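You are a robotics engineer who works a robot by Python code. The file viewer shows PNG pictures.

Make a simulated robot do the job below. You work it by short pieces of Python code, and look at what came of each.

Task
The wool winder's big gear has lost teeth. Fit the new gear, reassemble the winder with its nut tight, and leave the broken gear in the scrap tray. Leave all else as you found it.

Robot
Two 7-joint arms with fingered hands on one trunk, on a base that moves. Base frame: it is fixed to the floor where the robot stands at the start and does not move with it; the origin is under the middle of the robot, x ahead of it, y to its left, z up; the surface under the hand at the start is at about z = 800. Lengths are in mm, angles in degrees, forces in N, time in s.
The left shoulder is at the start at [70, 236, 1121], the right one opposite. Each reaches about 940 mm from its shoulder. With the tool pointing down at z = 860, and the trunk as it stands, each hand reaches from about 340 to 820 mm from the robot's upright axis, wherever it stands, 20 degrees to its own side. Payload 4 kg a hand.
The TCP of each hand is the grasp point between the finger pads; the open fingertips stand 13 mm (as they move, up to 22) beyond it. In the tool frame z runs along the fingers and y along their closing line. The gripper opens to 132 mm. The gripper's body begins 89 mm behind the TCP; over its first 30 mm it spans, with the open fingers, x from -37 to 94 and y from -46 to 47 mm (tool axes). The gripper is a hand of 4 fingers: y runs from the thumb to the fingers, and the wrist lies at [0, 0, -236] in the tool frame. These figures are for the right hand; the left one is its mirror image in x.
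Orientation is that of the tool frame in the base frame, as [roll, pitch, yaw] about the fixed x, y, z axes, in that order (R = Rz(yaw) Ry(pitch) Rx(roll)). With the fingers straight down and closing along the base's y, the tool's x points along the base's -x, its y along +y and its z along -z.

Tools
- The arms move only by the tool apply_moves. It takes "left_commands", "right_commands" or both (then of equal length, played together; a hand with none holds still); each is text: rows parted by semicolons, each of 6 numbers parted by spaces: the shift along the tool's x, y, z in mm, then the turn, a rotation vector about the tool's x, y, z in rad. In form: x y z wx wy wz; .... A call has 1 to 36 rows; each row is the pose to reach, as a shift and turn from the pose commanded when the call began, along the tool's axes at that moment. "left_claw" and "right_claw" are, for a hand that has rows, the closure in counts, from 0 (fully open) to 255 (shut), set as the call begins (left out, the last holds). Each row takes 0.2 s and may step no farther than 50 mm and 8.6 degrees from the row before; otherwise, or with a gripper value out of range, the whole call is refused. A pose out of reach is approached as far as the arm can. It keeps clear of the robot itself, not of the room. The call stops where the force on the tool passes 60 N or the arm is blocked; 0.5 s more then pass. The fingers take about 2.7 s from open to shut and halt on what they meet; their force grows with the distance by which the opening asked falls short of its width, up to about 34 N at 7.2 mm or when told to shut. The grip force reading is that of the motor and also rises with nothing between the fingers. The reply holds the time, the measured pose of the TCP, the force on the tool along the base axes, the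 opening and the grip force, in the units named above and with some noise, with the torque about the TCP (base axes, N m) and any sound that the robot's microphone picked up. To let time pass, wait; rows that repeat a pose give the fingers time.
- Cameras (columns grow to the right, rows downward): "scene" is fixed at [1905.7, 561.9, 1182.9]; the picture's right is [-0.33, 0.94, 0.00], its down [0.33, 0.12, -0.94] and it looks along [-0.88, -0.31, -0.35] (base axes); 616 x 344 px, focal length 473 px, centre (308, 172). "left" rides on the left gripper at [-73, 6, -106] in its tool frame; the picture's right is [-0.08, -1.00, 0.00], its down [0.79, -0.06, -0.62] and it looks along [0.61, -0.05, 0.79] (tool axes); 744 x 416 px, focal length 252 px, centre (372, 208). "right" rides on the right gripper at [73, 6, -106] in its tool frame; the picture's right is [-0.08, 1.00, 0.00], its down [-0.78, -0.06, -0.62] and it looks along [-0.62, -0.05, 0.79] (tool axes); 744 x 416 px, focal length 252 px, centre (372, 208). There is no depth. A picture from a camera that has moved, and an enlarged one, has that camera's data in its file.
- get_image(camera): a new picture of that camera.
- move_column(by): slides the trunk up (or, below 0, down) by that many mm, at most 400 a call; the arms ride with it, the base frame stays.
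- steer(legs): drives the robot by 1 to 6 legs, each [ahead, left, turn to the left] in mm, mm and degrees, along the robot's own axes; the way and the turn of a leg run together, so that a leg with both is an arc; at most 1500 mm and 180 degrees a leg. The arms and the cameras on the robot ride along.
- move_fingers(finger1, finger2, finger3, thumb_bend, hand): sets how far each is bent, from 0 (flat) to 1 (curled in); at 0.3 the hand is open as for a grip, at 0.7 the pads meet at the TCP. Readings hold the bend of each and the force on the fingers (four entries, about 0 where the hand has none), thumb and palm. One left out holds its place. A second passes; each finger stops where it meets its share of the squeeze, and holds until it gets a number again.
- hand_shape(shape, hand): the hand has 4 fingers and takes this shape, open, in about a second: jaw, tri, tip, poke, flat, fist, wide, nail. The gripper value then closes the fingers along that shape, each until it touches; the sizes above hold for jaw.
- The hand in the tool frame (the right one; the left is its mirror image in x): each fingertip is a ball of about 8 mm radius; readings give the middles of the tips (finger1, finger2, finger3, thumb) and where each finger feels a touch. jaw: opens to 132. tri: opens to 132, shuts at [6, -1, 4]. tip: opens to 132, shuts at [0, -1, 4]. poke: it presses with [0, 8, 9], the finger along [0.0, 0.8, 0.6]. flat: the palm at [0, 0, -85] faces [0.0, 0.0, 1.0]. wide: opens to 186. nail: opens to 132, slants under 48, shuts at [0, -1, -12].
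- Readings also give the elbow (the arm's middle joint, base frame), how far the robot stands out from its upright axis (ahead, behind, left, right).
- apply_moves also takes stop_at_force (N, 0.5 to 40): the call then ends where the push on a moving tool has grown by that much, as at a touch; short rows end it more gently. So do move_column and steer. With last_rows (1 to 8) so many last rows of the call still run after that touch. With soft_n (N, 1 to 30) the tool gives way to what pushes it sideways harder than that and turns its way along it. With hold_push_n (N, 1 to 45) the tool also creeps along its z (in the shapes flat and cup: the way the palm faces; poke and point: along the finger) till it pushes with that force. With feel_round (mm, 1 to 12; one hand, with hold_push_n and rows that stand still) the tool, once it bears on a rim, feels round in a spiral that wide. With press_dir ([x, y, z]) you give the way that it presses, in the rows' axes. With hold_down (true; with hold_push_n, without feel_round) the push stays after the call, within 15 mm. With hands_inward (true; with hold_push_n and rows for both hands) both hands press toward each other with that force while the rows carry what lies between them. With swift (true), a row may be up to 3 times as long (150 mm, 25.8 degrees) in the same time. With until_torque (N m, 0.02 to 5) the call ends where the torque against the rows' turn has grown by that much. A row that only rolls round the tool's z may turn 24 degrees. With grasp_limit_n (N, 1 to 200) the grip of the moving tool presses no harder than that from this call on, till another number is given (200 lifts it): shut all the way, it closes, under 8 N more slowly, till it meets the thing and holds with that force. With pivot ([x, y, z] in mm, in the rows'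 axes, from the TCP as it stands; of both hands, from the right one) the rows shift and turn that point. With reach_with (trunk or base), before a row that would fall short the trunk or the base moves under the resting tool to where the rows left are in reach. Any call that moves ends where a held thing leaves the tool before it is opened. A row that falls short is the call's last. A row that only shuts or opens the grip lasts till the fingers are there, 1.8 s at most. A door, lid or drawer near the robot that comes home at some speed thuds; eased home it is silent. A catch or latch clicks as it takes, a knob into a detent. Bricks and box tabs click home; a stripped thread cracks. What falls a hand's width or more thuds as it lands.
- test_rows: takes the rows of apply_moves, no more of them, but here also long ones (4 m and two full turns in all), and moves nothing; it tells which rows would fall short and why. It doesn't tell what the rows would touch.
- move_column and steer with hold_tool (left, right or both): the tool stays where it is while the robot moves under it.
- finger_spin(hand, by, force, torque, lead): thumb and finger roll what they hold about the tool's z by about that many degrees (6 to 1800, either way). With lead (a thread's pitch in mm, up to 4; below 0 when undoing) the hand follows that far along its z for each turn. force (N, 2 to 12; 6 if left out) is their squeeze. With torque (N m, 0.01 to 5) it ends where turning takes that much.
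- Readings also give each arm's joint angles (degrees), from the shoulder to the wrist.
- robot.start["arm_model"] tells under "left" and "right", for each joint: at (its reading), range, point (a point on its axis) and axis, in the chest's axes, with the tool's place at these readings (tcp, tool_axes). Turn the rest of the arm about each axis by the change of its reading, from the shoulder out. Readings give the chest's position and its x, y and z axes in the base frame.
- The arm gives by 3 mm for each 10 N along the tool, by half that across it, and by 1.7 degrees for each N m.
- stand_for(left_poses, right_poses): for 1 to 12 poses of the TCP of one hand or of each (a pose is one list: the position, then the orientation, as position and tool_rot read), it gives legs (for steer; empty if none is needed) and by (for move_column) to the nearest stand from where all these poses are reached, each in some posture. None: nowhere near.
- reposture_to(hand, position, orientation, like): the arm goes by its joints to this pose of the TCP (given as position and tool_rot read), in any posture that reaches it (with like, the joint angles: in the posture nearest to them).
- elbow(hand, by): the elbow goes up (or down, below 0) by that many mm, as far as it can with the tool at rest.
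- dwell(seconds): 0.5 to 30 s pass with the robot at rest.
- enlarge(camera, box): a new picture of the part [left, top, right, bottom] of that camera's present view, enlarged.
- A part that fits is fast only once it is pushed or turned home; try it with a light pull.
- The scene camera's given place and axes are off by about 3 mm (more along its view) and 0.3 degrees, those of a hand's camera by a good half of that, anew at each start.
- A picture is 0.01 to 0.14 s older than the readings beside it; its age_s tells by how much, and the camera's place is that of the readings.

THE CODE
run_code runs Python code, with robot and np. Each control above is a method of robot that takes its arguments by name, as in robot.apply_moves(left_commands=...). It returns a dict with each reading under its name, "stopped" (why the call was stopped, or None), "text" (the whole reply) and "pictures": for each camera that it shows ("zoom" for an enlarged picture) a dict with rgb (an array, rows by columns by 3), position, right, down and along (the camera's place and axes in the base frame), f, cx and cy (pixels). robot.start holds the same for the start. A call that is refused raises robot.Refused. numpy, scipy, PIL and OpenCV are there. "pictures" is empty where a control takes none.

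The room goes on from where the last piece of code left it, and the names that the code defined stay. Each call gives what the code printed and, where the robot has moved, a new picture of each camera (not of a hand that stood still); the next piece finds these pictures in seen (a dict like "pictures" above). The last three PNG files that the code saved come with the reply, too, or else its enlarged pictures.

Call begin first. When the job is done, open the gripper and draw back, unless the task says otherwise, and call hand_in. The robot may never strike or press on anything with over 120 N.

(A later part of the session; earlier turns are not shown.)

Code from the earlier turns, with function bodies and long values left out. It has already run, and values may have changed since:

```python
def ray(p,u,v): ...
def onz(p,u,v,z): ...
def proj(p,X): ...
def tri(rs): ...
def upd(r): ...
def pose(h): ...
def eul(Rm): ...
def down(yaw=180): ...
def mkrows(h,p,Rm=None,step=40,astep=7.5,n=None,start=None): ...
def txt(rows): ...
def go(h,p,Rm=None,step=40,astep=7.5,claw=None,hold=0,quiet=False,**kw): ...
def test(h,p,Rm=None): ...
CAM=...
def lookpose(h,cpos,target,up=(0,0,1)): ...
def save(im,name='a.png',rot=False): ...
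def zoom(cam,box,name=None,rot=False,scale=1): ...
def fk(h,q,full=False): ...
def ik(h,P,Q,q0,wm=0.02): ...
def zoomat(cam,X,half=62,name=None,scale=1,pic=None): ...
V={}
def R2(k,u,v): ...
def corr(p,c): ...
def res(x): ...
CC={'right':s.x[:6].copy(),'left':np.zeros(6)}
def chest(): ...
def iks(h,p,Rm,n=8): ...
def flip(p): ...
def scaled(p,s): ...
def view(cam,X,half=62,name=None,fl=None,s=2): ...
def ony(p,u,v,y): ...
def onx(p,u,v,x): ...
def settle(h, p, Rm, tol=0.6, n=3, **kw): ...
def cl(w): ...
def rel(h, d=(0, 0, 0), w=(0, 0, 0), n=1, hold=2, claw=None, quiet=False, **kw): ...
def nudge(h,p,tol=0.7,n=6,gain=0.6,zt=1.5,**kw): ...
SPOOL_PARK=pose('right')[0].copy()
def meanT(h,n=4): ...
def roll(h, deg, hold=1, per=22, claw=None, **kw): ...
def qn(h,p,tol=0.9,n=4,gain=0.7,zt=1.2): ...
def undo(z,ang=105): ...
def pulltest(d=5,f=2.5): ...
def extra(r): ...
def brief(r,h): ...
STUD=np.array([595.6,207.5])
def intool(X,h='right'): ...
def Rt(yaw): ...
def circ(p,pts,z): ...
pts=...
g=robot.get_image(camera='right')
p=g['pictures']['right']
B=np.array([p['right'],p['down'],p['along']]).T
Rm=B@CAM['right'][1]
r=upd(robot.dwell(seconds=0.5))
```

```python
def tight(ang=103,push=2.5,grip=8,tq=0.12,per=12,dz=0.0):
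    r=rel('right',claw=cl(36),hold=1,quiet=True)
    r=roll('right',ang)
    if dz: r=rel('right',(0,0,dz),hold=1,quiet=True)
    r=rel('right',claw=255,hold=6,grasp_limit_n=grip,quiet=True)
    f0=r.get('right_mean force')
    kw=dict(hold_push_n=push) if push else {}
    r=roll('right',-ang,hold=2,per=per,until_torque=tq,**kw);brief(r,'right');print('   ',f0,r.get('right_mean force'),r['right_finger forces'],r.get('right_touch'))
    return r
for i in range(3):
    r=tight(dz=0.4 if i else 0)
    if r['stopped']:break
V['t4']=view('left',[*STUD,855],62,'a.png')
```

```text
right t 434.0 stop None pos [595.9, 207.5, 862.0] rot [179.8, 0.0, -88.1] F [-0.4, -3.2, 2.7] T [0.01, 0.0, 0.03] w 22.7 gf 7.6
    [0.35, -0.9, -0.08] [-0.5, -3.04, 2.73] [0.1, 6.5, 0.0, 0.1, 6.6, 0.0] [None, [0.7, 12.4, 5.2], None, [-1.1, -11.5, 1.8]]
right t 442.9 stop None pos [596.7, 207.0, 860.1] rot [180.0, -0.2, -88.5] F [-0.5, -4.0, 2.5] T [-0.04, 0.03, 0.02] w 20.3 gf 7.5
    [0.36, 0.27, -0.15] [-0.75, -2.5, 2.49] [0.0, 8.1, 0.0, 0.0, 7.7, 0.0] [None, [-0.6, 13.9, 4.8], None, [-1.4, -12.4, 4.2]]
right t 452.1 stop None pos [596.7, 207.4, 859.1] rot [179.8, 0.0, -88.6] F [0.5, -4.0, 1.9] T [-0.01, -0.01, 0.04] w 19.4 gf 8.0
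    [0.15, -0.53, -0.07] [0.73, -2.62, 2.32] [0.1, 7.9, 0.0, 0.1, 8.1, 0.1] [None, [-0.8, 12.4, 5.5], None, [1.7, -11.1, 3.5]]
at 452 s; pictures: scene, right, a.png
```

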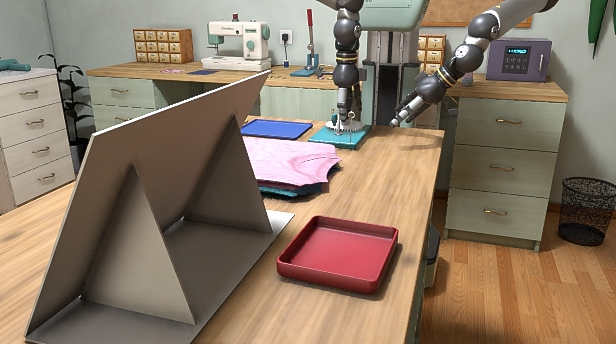

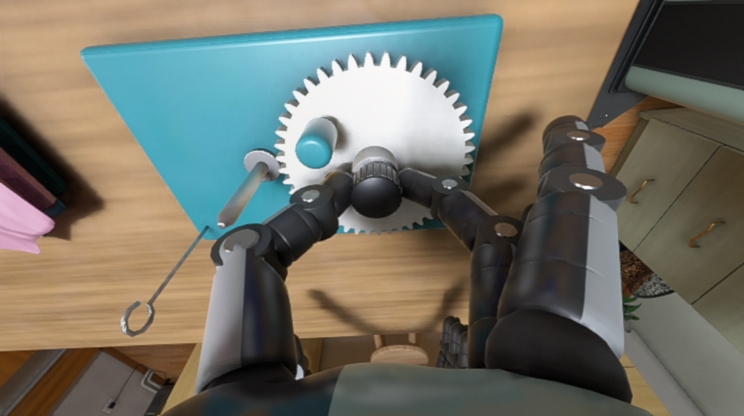

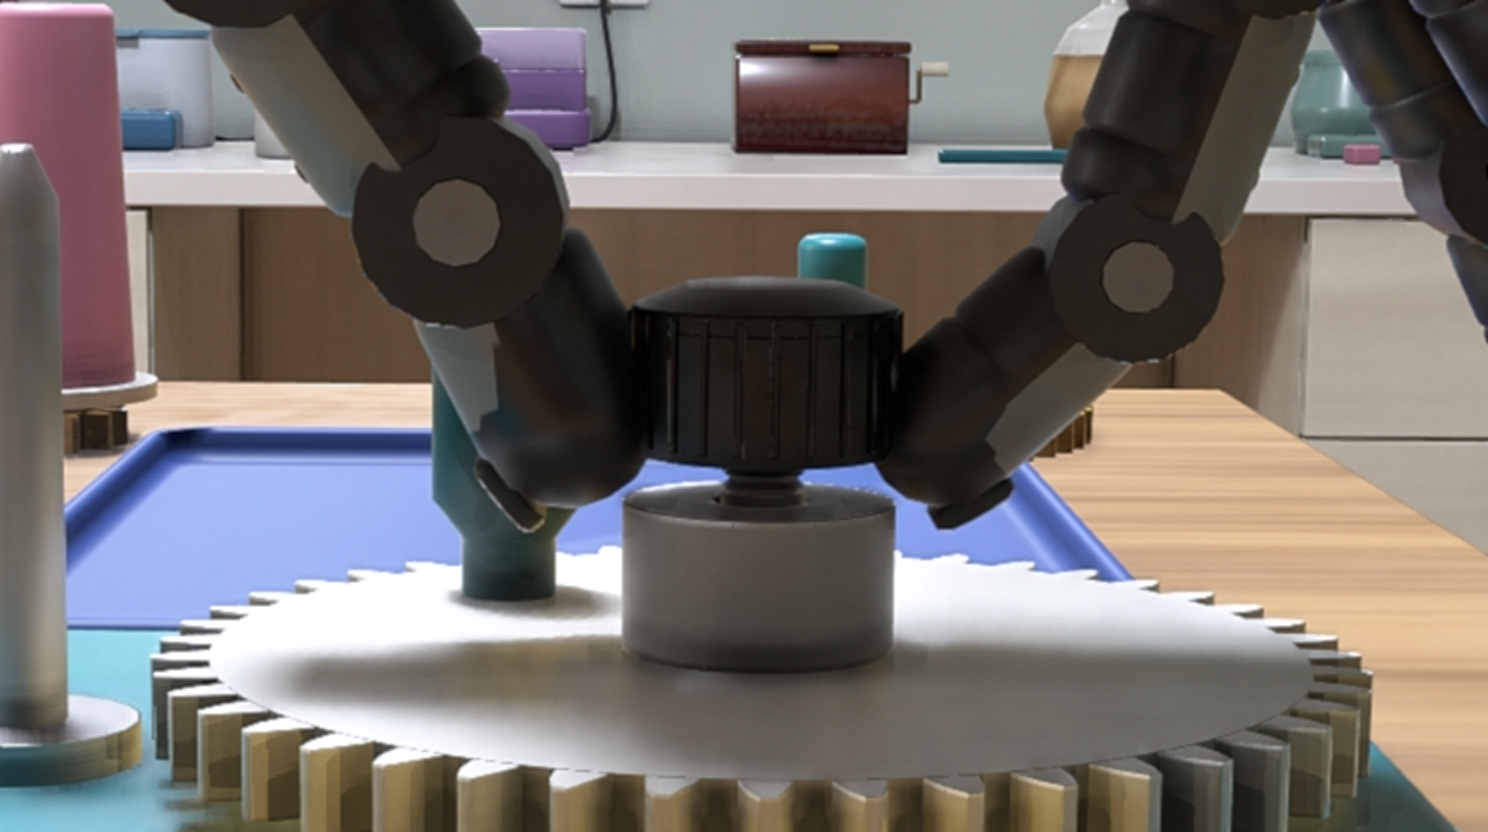

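```python
r=rel('right',claw=cl(36),hold=1,quiet=True)
r=rel('right',(0,-0.7,2.2),hold=1)
for i in range(8):
    r=tight(push=0,dz=-0.2 if i else 0)
    if r['stopped']:break
V['t4']=view('left',[*STUD,855],62,'a.png')
```

```text
right t 455.6 stop None pos [595.9, 206.8, 860.1] rot [-179.9, -0.1, -88.3] F [-0.1, 0.3, 0.5] T [-0.01, 0.01, -0.02] w 35.7 gf 0.0
right t 462.4 stop None pos [595.7, 206.7, 859.3] rot [180.0, -0.1, -88.0] F [-0.5, -2.2, -0.2] T [-0.03, 0.03, 0.04] w 18.8 gf 7.3
    [0.14, -0.48, 0.17] [-1.09, -2.21, 0.52] [0.0, 7.2, 0.0, 0.1, 6.6, 0.1] [None, [0.2, 11.9, 4.6], None, [0.2, -11.7, 3.6]]
right t 471.6 stop None pos [595.5, 207.8, 858.4] rot [-179.9, 0.2, -88.2] F [-1.2, -2.1, -0.5] T [0.0, 0.07, 0.07] w 20.2 gf 7.9
    [0.0, 0.07, 0.07] [-1.51, -1.39, 0.34] [0.0, 7.6, 0.0, 0.0, 6.0, 0.1] [None, [1.0, 12.3, 4.9], None, [-1.2, -11.4, 3.2]]
right t 480.2 stop None pos [595.3, 206.7, 858.9] rot [179.8, 0.0, -88.3] F [-1.0, -2.2, -0.2] T [-0.01, 0.03, 0.01] w 19.3 gf 7.9
    [0.14, -0.76, 0.59] [-0.88, -2.92, 0.18] [0.1, 7.1, 0.0, 0.1, 5.7, 0.0] [None, [1.3, 12.1, 4.7], None, [-0.6, -12.4, 3.3]]
right t 488.8 stop None pos [595.8, 206.1, 858.7] rot [-179.9, 0.0, -88.3] F [-2.7, -2.0, 0.2] T [-0.01, 0.02, 0.02] w 22.2 gf 7.9
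    [0.1, -0.27, -0.05] [-2.32, -1.91, 0.79] [0.0, 7.0, 0.1, 0.1, 5.4, 0.0] [None, [1.2, 11.9, 5.0], None, [-1.8, -11.4, 2.9]]
right t 497.2 stop None pos [596.1, 206.2, 857.7] rot [-180.0, -0.1, -88.3] F [-0.3, -1.0, 0.2] T [0.0, 0.0, 0.05] w 21.0 gf 8.1
    [0.38, 0.19, 0.15] [-0.19, -2.45, 0.26] [0.1, 8.0, 0.1, 0.0, 7.4, 0.0] [None, [-0.7, 13.5, 5.3], None, [-0.2, -11.2, 3.0]]
right t 505.8 stop None pos [595.9, 206.7, 859.3] rot [180.0, 0.0, -88.2] F [-0.9, -1.8, -0.1] T [-0.01, 0.04, 0.03] w 18.1 gf 7.9
    [0.1, -0.12, 0.03] [-1.28, -1.61, -0.15] [0.0, 8.2, 0.1, 0.0, 6.7, 0.0] [None, [-1.0, 12.6, 5.3], None, [0.3, -11.8, 3.8]]
right t 515.0 stop None pos [595.3, 208.0, 857.9] rot [179.9, 0.1, -87.9] F [1.7, -1.9, 0.1] T [-0.01, 0.04, 0.01] w 16.5 gf 8.2
    [-0.29, 0.33, -0.01] [0.84, -1.13, 0.43] [0.0, 7.1, 0.1, 0.0, 8.6, 0.0] [None, [-0.2, 11.6, 4.3], None, [0.5, -10.8, 4.4]]
right t 523.7 stop None pos [596.0, 206.9, 858.2] rot [-179.9, 0.3, -88.2] F [-0.8, -1.0, -0.7] T [-0.02, 0.0, 0.01] w 19.2 gf 7.7
    [-0.19, -0.16, 0.01] [-1.01, -0.75, 0.13] [0.0, 7.1, 0.0, 0.0, 6.3, 0.0] [None, [0.6, 11.7, 5.1], None, [-1.3, -11.0, 3.2]]
at 524 s; pictures: scene, a.png
```

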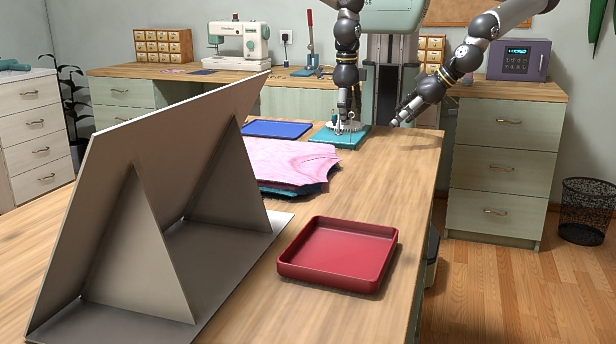

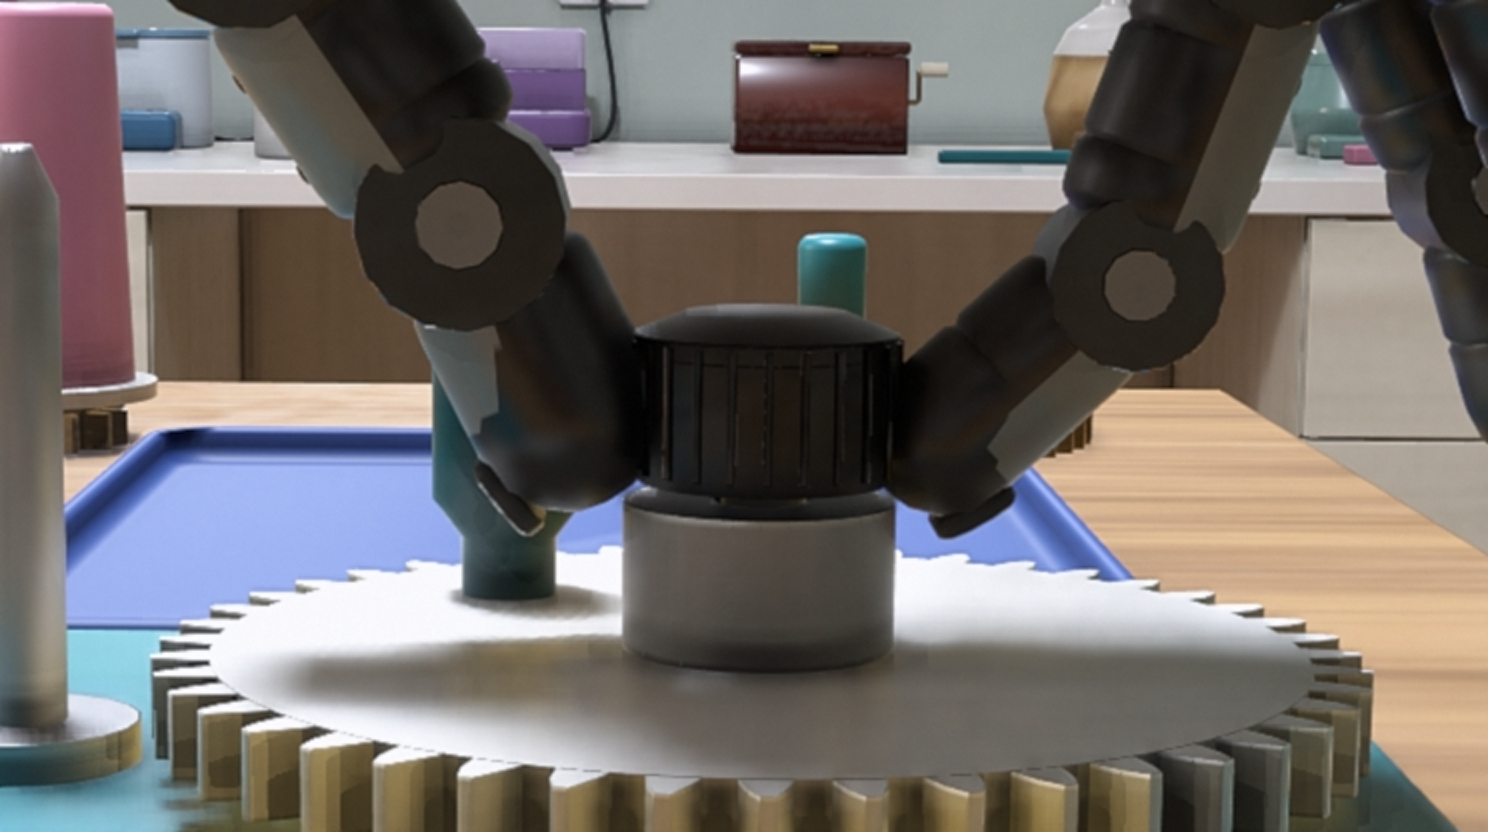

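```python
for i in range(5):
    r=tight(push=0,dz=0.8 if i==0 else 0,per=6,tq=0.1,grip=12)
    if r['stopped']:break
print(meanT('right'))
V['t4']=view('left',[*STUD,855],62,'a.png')
```

```text
right t 534.2 stop None pos [595.8, 207.8, 858.4] rot [179.9, 0.2, -88.1] F [0.8, -1.2, -0.9] T [-0.03, -0.02, 0.01] w 19.4 gf 5.9
    [0.95, 0.47, 0.12] [0.9, -0.61, 0.26] [0.1, 4.3, 0.0, 0.0, 5.4, 0.1] [None, [1.0, 12.4, 5.2], None, [-0.8, -12.0, 2.8]]
right t 544.0 stop None pos [596.1, 206.9, 857.6] rot [179.8, 0.0, -88.3] F [-1.4, -1.5, -0.2] T [-0.02, 0.03, 0.04] w 18.7 gf 11.9
    [0.43, -0.15, 0.03] [-1.86, -1.71, 0.53] [0.0, 11.3, 0.0, 0.0, 10.2, 0.0] [None, [1.5, 12.9, 5.3], None, [-2.1, -12.0, 3.1]]
right t 554.7 stop stopped in row 18 (right hand): the torque grew by the amount asked; the commanded pose is now the measured one pos [595.2, 208.8, 858.0] rot [179.9, 0.1, -83.9] F [-1.6, -1.6, -0.4] T [-0.01, 0.03, 0.13] w 20.9 gf 12.3
    [1.16, -0.11, 0.03] None [0.0, 10.1, 0.0, 0.0, 8.9, 0.0] [None, [-0.1, 11.9, 5.7], None, [0.6, -12.3, 2.4]]
(array([-0.01 ,  0.017,  0.108]), array([-1.223, -1.782,  0.148]))
at 557 s; pictures: scene, right, a.png
```

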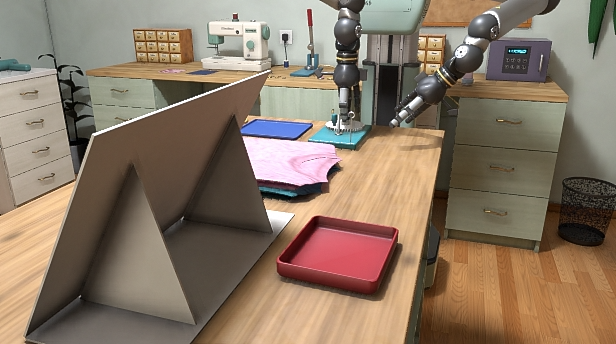

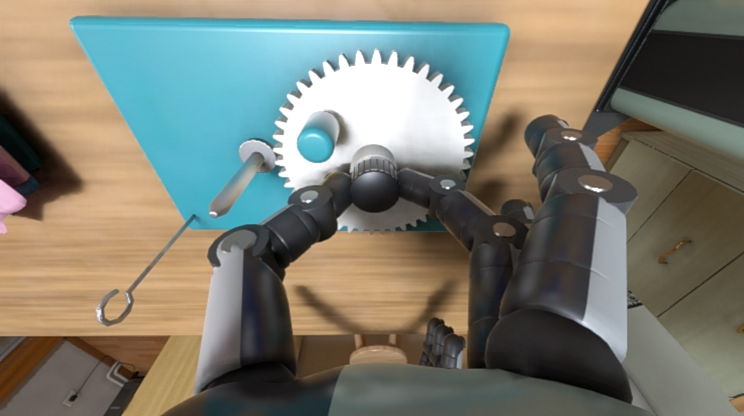

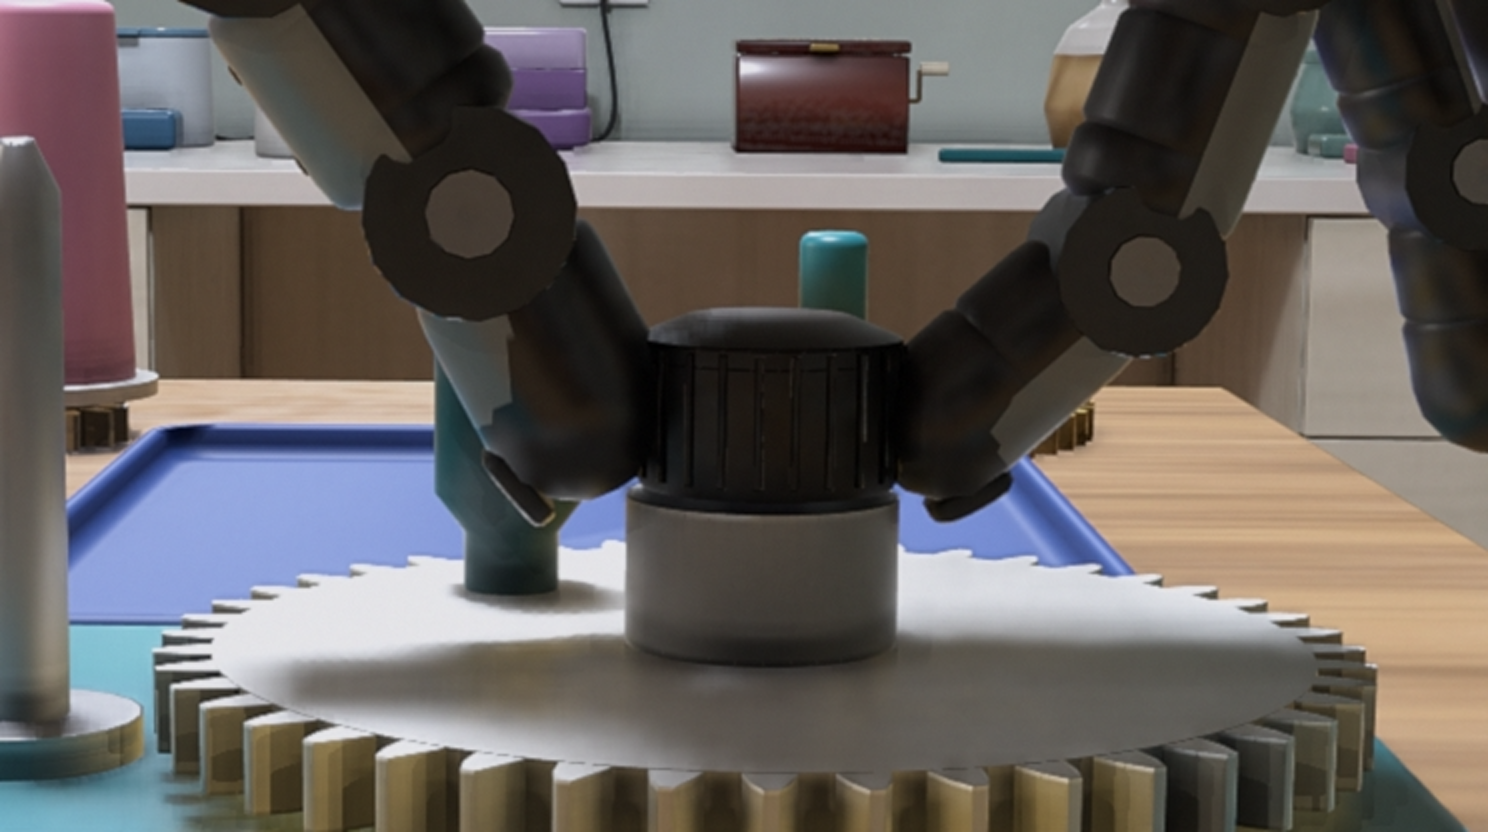

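```python
r=rel('right',claw=cl(36),hold=2,quiet=True)
r=roll('right',64)
r=rel('right',claw=255,hold=12,grasp_limit_n=22);print(r['right_finger forces'],meanT('right',3))
V['n0']=view('right',[*STUD,858],62,'b.png')
for i in range(16):
    r=rel('right',w=(0,0,-3),n=2,hold=1,quiet=True)
    T,F=meanT('right',4)
    print(r['right_tool_rot'],r['right_position'],T,F,r['right_finger forces']);extra(r)
    if T[2]>0.30 or r['stopped']: break
V['n1']=view('right',[*STUD,858],62,'c.png')
V['t4']=view('left',[625,208,840],140,'a.png')
```

```text
right t 563.6 stop None pos [593.9, 208.2, 858.7] rot [179.9, 0.4, -20.5] F [-4.0, 0.6, 0.3] T [-0.03, 0.03, -0.06] w 22.3 gf 21.7
[0.0, 19.4, 0.1, 0.0, 18.5, 0.0] (array([-0.04 ,  0.04 , -0.017]), array([-3.88 ,  0.783, -0.113]))
[-179.9, 0.1, -22.9] [594.1, 208.4, 858.7] [-0.035  0.02   0.005] [-3.343 -0.055 -0.035] [0.0, 19.7, 0.1, 0.0, 19.4, 0.0]
[180.0, 0.0, -26.0] [594.4, 208.3, 858.8] [-0.048  0.02   0.083] [-3.178  1.468 -0.155] [0.0, 18.7, 0.1, 0.1, 19.9, 0.0]
[179.8, 0.2, -29.2] [595.9, 207.5, 858.6] [-0.013  0.013  0.09 ] [-2.125  0.975 -0.087] [0.0, 17.8, 0.1, 0.0, 18.1, 0.0]
[-179.8, 0.2, -32.4] [594.8, 207.3, 856.9] [-0.04   0.022  0.117] [-2.055  1.08  -0.033] [0.0, 17.5, 0.1, 0.0, 17.6, 0.1]
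[179.9, 0.1, -35.1] [595.0, 207.2, 856.6] [-0.028 -0.018  0.163] [0.667 1.898 0.035] [0.0, 17.6, 0.0, 0.0, 18.6, 0.0]
[-179.9, 0.0, -38.2] [594.8, 207.0, 856.5] [-0.025 -0.007  0.168] [ 0.547  2.177 -0.025] [0.0, 17.8, 0.0, 0.0, 19.9, 0.1]
[179.9, -0.1, -40.7] [594.4, 207.3, 856.7] [-0.03  -0.003  0.193] [1.45  2.215 0.055] [0.0, 17.5, 0.1, 0.0, 20.3, 0.0]
[179.9, 0.3, -44.1] [594.3, 207.2, 856.6] [-0.005  0.     0.205] [ 0.828  2.343 -0.092] [0.1, 17.8, 0.0, 0.0, 20.3, 0.0]
[179.9, 0.2, -46.9] [594.5, 207.3, 856.5] [-0.045  0.033  0.215] [-1.44   1.965 -0.013] [0.0, 19.3, 0.1, 0.0, 20.8, 0.1]
[-179.9, 0.2, -49.9] [594.7, 207.3, 856.4] [-0.035  0.022  0.24 ] [-2.002  1.078  0.035] [0.0, 20.3, 0.0, 0.0, 20.3, 0.1]
[180.0, 0.1, -52.7] [594.7, 207.3, 856.6] [-0.06   0.05   0.232] [-2.15   1.357 -0.01 ] [0.0, 20.0, 0.0, 0.0, 20.3, 0.1]
[179.9, 0.3, -56.0] [594.8, 207.3, 856.4] [-0.025  0.048  0.247] [-1.995  1.375  0.03 ] [0.0, 20.4, 0.0, 0.1, 19.8, 0.0]
[-180.0, 0.0, -58.7] [595.1, 208.7, 858.0] [-0.048  0.048  0.258] [ 0.45   2.653 -0.   ] [0.0, 19.7, 0.0, 0.0, 21.4, 0.0]
[-179.9, 0.3, -61.9] [595.1, 208.8, 858.1] [-0.073  0.065  0.295] [-1.65   1.135  0.015] [0.0, 20.7, 0.0, 0.1, 20.8, 0.0]
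[179.8, 0.2, -64.7] [595.4, 208.5, 858.4] [-0.062  0.05   0.338] [ 1.1    1.995 -0.005] [0.0, 20.5, 0.1, 0.0, 21.9, 0.0]
at 607 s; pictures: scene, right, b.png, c.png, a.png
```

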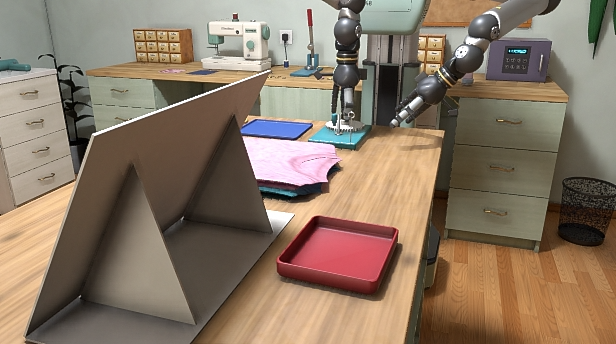

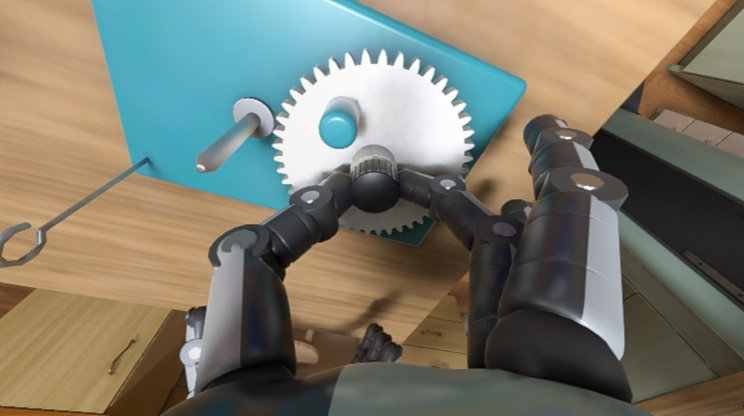

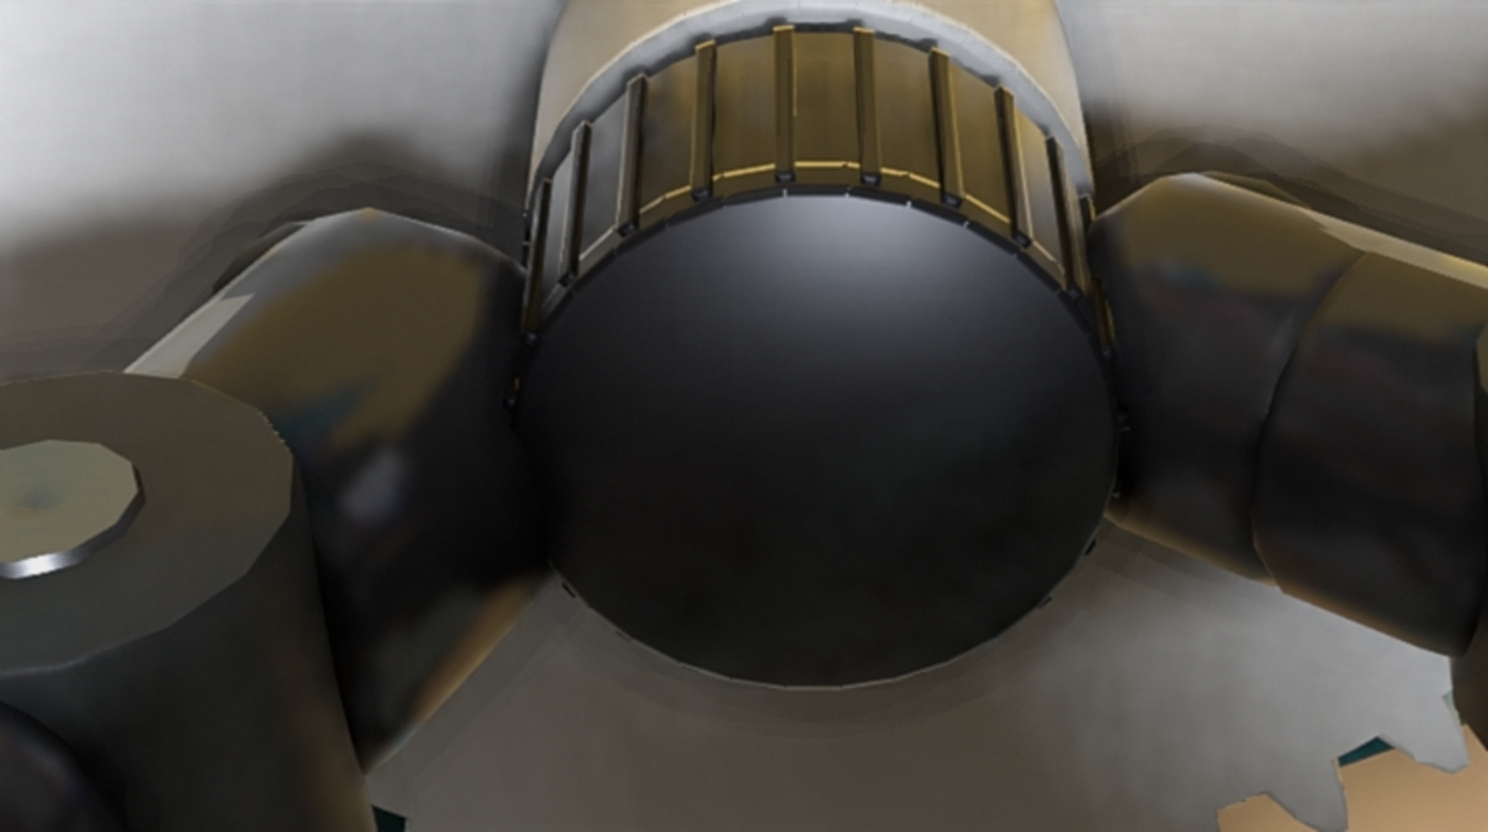

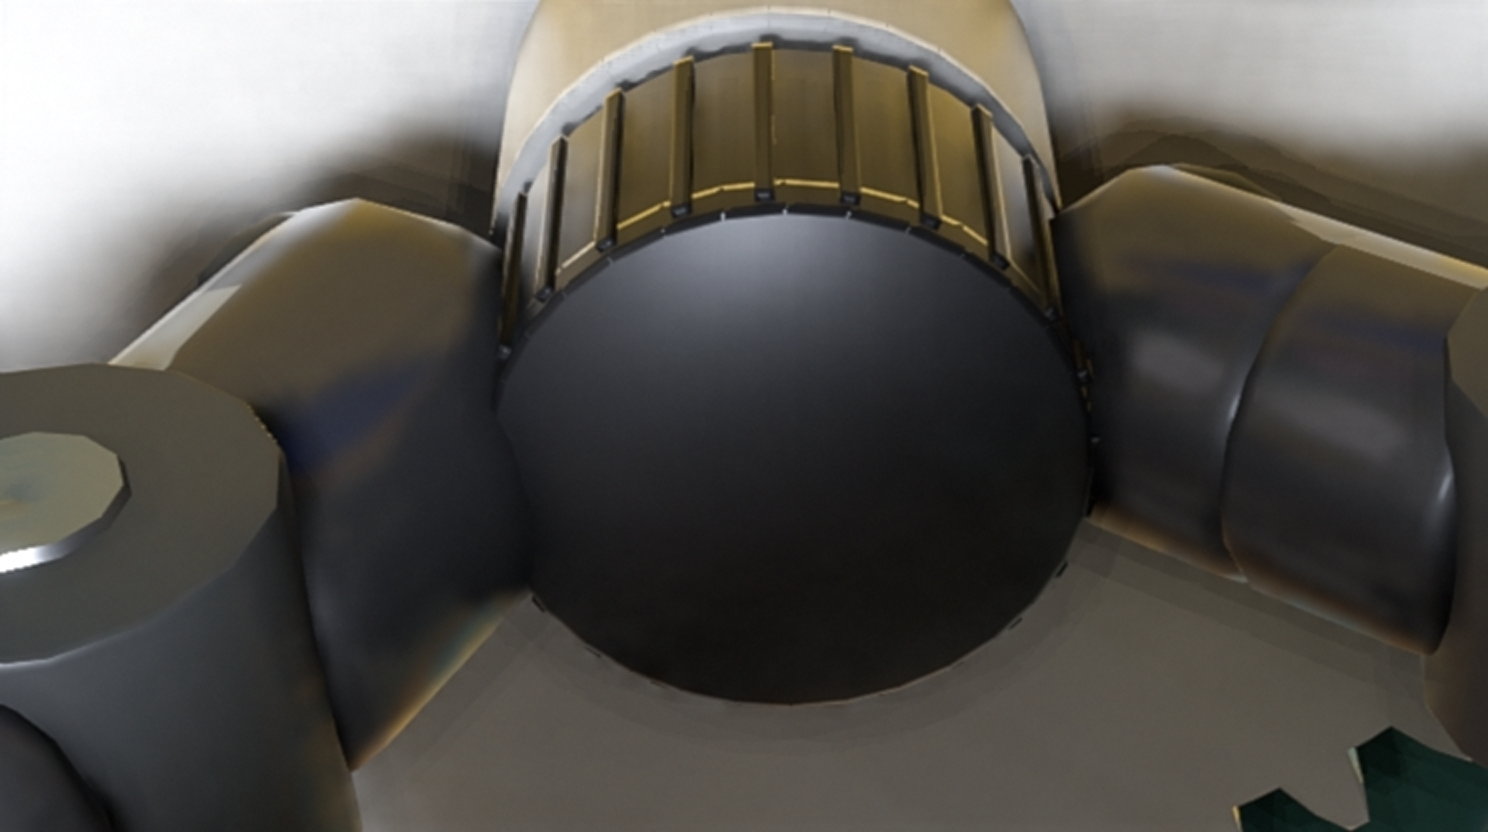

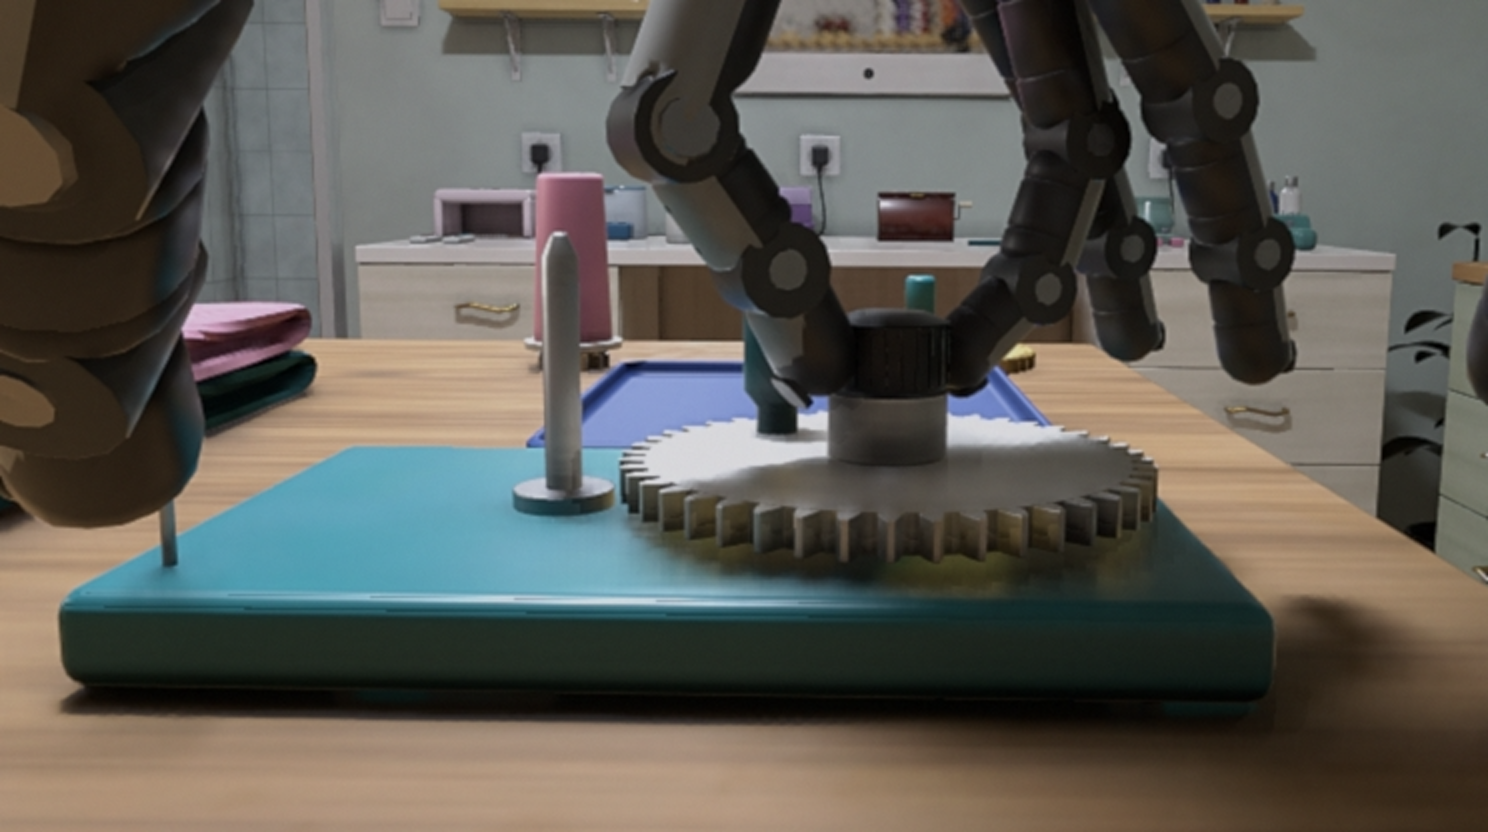

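```python
r=rel('right',claw=cl(40),hold=4)
r=rel('right',(0,0,70),n=7)
V['t4']=view('left',[600,208,840],62,'a.png')
r=upd(robot.hand_shape(shape='jaw',hand='right'))
r=go('right',[630,200,940],down(-120),step=30,claw=cl(70))
r=go('right',[655,208,940],down(180),step=30,hold=2)
V['mesh0']=view('right',[660,208,832],80,'b.png')
```

```text
right t 609.0 stop None pos [595.6, 206.7, 859.5] rot [180.0, 0.2, -65.3] F [-0.1, 0.3, -0.3] T [-0.01, 0.03, -0.02] w 39.6 gf 0.2
right t 610.8 stop None pos [594.5, 206.5, 927.7] rot [180.0, 0.2, -65.3] F [-0.5, 1.0, -0.3] T [0.02, 0.03, -0.04] w 39.6 gf 0.0
right t 613.8 stop None pos [630.1, 201.1, 940.9] rot [-179.7, 0.1, -120.3] F [0.6, -0.1, 0.4] T [0.0, 0.03, -0.01] w 69.4 gf 0.0
right t 616.1 stop None pos [654.3, 207.8, 939.3] rot [179.9, -0.4, -179.8] F [0.0, -0.4, 0.7] T [0.04, 0.0, 0.01] w 70.1 gf 0.0
at 616 s; pictures: scene, right, a.png, b.png
```

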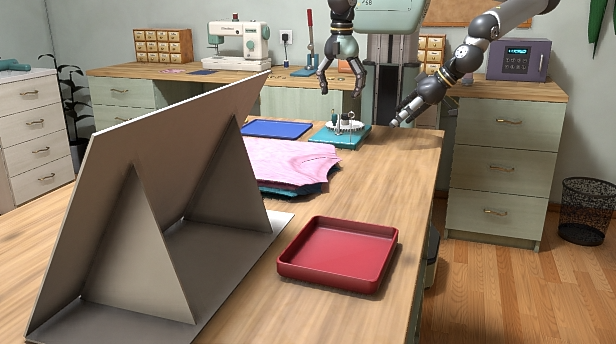

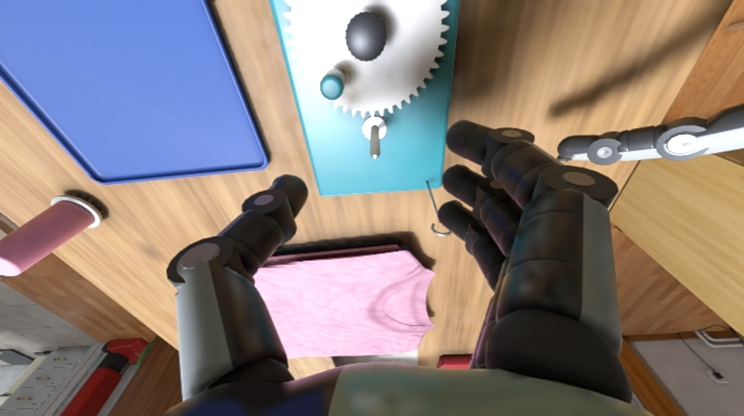

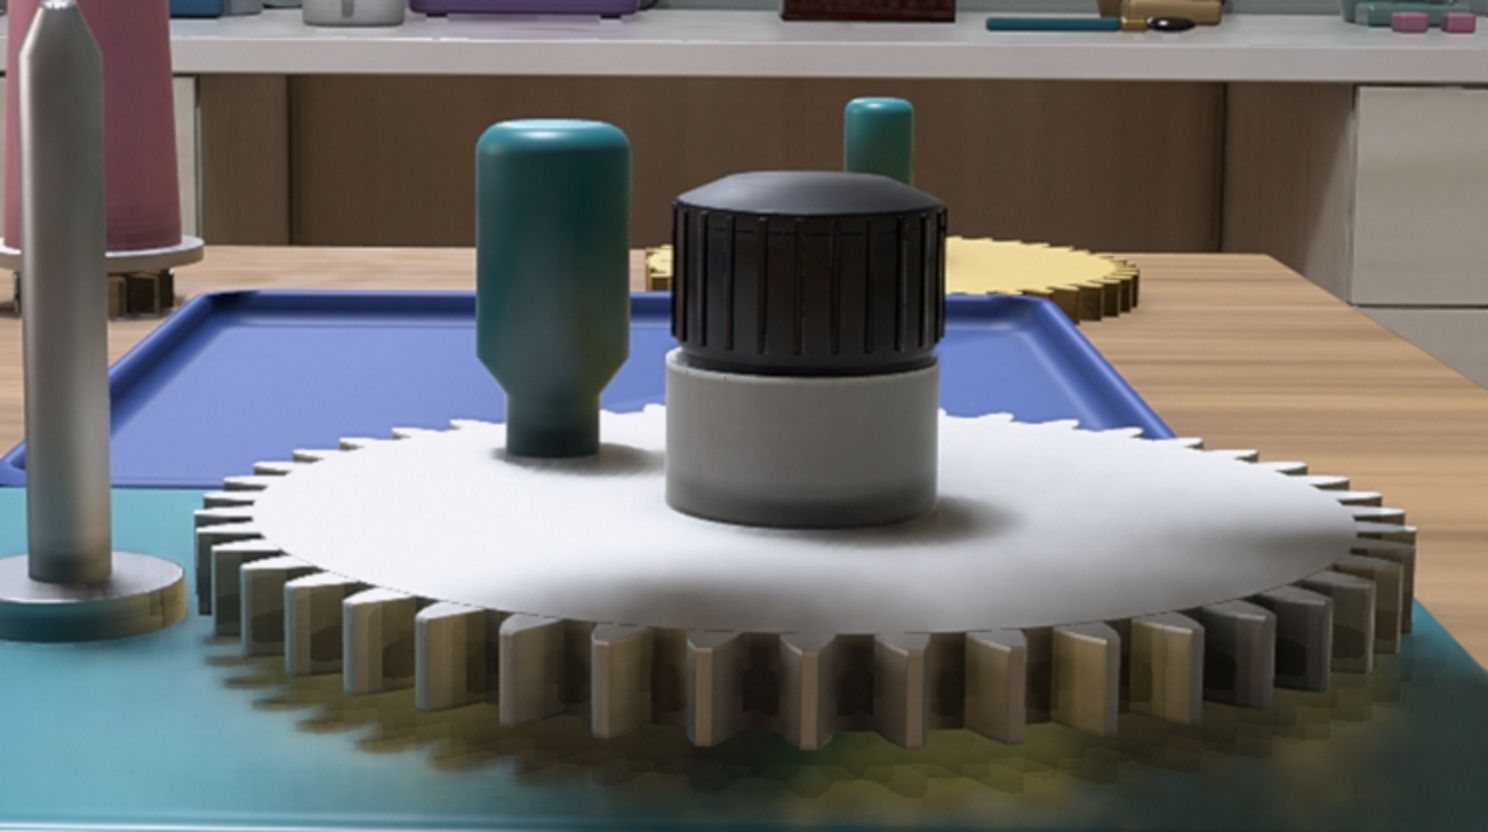

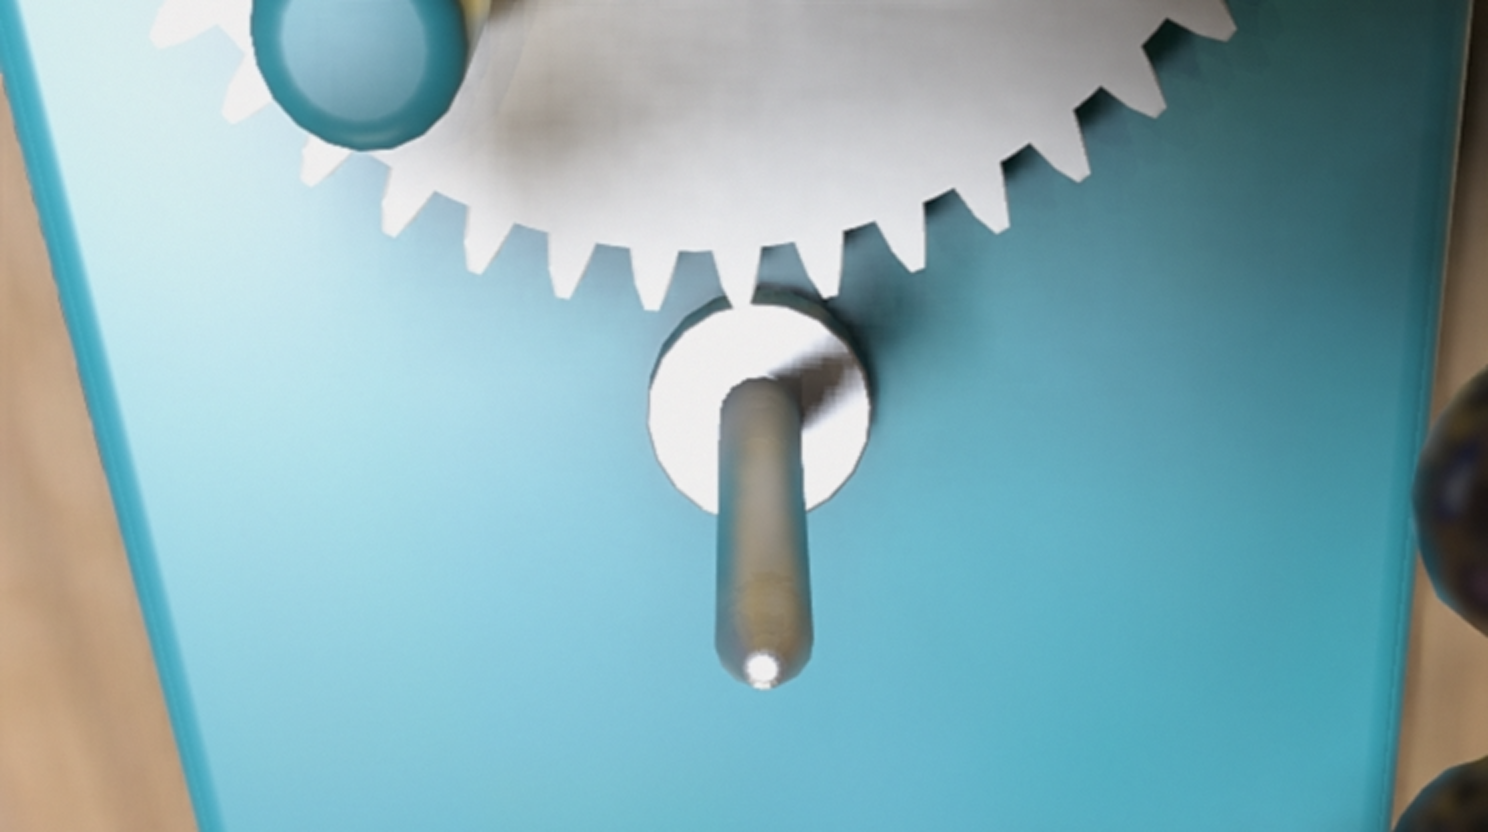

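```python
print('shaft',onz(V['mesh0'],762,667,878),onz(V['mesh0'],759,412,824))
r=go('right',[735,-148,945],down(180),step=30,hold=1)
r=go('right',[*SPOOL_PARK[:2],925],down(180),step=15,hold=2)
r=go('right',[*SPOOL_PARK[:2],873],down(180),step=12,hold=2,stop_at_force=3)
V['t2']=view('right',[746,-150,870],130,'a.png')
```

```text
shaft [664.34  207.793 878.   ] [663.583 207.98  824.   ]
right t 619.6 stop None pos [735.8, -146.6, 945.6] rot [179.8, -0.1, -179.8] F [0.2, 0.0, 0.2] T [-0.03, 0.01, 0.01] w 70.2 gf 0.0
right t 621.3 stop None pos [746.0, -150.3, 924.7] rot [-179.8, 0.4, 179.8] F [-0.2, 0.1, 0.1] T [-0.04, 0.0, 0.0] w 70.2 gf 0.0
right t 624.1 stop None pos [748.0, -150.6, 871.5] rot [-179.8, 0.2, 179.7] F [0.1, -0.2, 0.4] T [0.03, -0.02, 0.0] w 70.2 gf 0.0
at 624 s; pictures: scene, right, a.png
```

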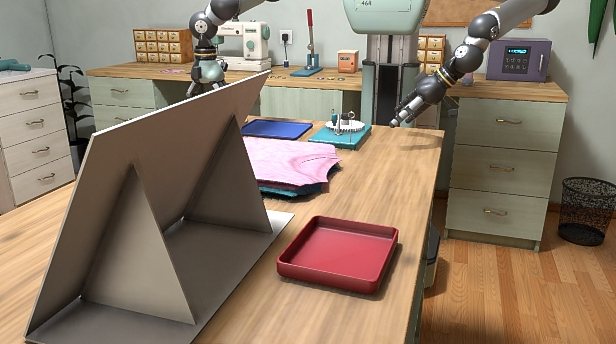

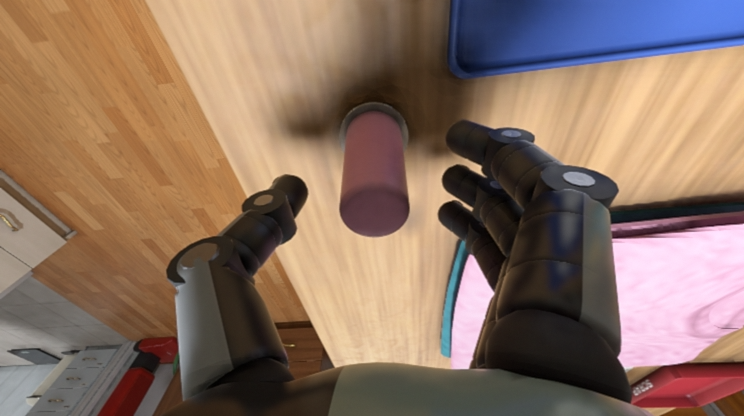

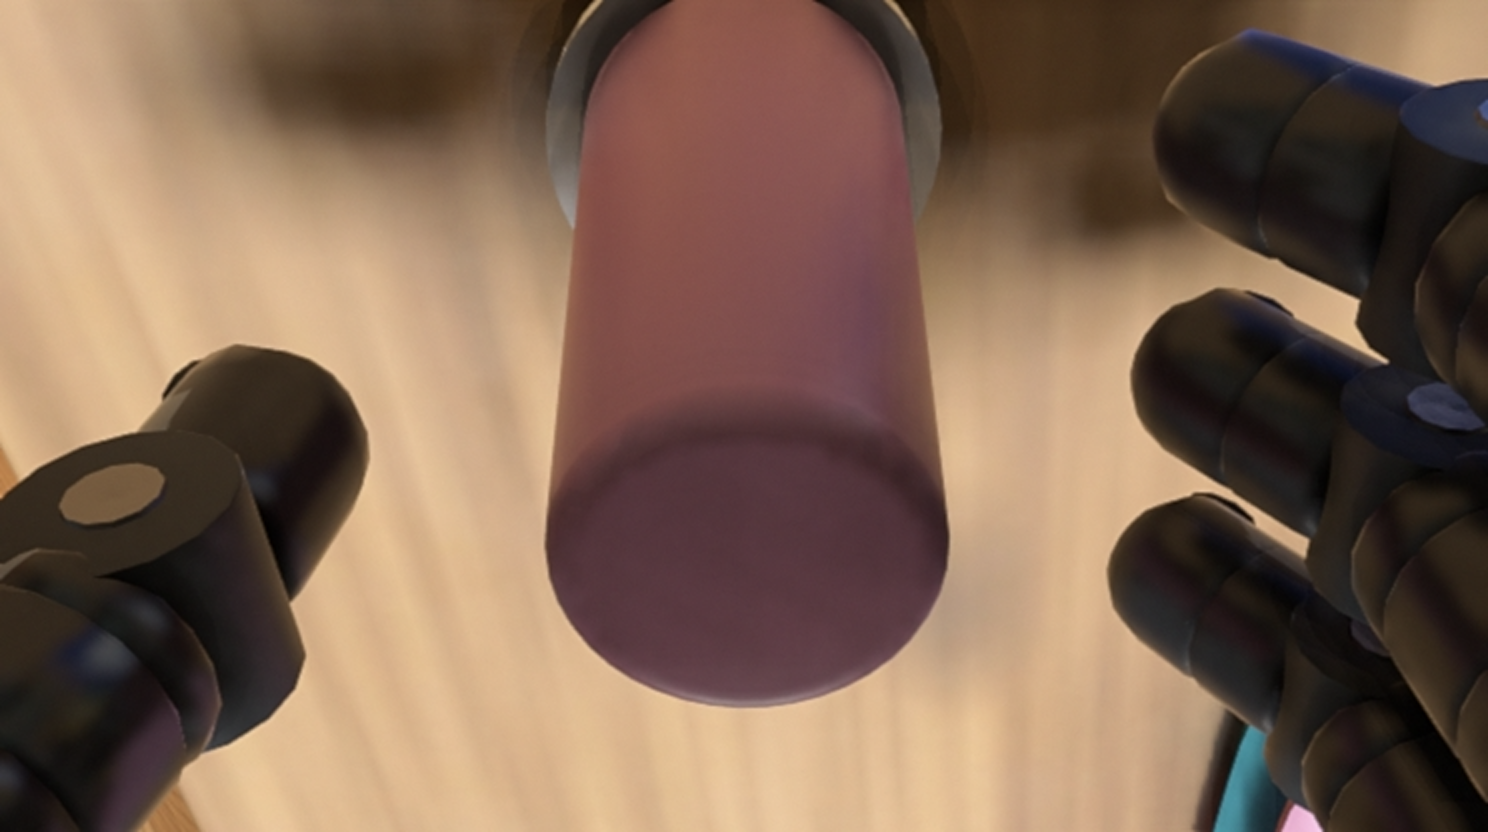

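```python
r=rel('right',(-1.5,1.0,0.8))
r=rel('right',claw=255,hold=8,grasp_limit_n=10)
print(r.get('right_mean force'),r['right_finger forces'],r['right_fingertips'],r.get('right_touch'))
r=rel('right',(0,0,30),n=6)
print(r.get('right_mean force'),r['right_finger forces'],r['right_fingertips'],r.get('right_touch'))
```

```text
right t 624.9 stop None pos [746.7, -150.7, 872.7] rot [-179.8, 0.1, 179.8] F [0.5, 0.7, 0.4] T [0.0, 0.02, 0.0] w 70.2 gf 0.1
right t 628.4 stop None pos [746.7, -150.8, 872.7] rot [-179.8, 0.1, 179.8] F [-0.9, -0.9, 0.1] T [0.02, 0.01, 0.01] w 19.7 gf 8.0
[0.1, -0.13, 0.07] [2.4, 3.4, 0.0, 0.0, 6.0, 0.0] [[23.1, 8.8, 5.4], [0.3, 23.1, 5.5], [-23.0, 4.6, 2.6], [-0.1, -23.0, 3.0]] [[17.0, 6.3, 5.0], [1.7, 17.5, 4.1], None, [0.7, -16.4, 3.9]]
right t 630.1 stop None pos [746.7, -151.2, 903.3] rot [-179.8, 0.1, 179.8] F [0.7, -0.3, -1.6] T [0.0, -0.01, 0.03] w 18.0 gf 9.7
[0.04, 0.35, -0.51] [3.4, 4.9, 0.1, 0.0, 7.8, 0.0] [[23.1, 8.8, 5.4], [0.1, 22.6, 5.5], [-23.6, 2.8, 3.7], [-0.1, -23.0, 3.0]] [[17.6, 6.0, 5.7], [1.6, 18.5, 7.1], None, [0.0, -15.9, 3.8]]
at 630 s; pictures: scene, right
```

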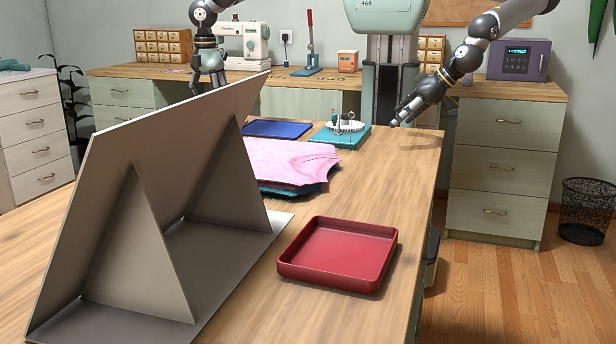

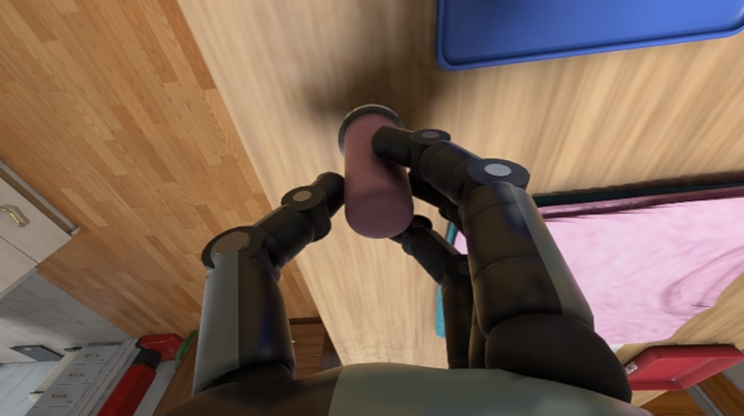

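```python
r=go('right',[720,-120,975],down(180),step=15)
r=go('right',[665.5,208.3,975],down(180),step=22,hold=2)
r=go('right',[665.5,208.3,958],down(180),step=6,hold=2)
V['t3']=view('left',[665,208,893],70,'a.png')
V['t4']=view('scene',[665,208,900],52,'b.png',s=2)
```

```text
right t 631.8 stop None pos [719.7, -118.1, 975.8] rot [179.7, -0.1, 179.9] F [0.2, 0.5, -0.2] T [-0.01, -0.02, -0.02] w 16.3 gf 10.3
right t 636.2 stop None pos [664.5, 206.8, 974.7] rot [179.7, -0.2, -179.8] F [-0.3, -0.3, -0.8] T [0.03, 0.0, 0.03] w 17.1 gf 10.1
right t 637.3 stop None pos [664.4, 207.9, 958.1] rot [-179.6, -0.2, -179.8] F [-0.2, -0.7, -0.1] T [0.01, 0.0, 0.0] w 17.1 gf 10.0
at 637 s; pictures: scene, right, a.png, b.png
```

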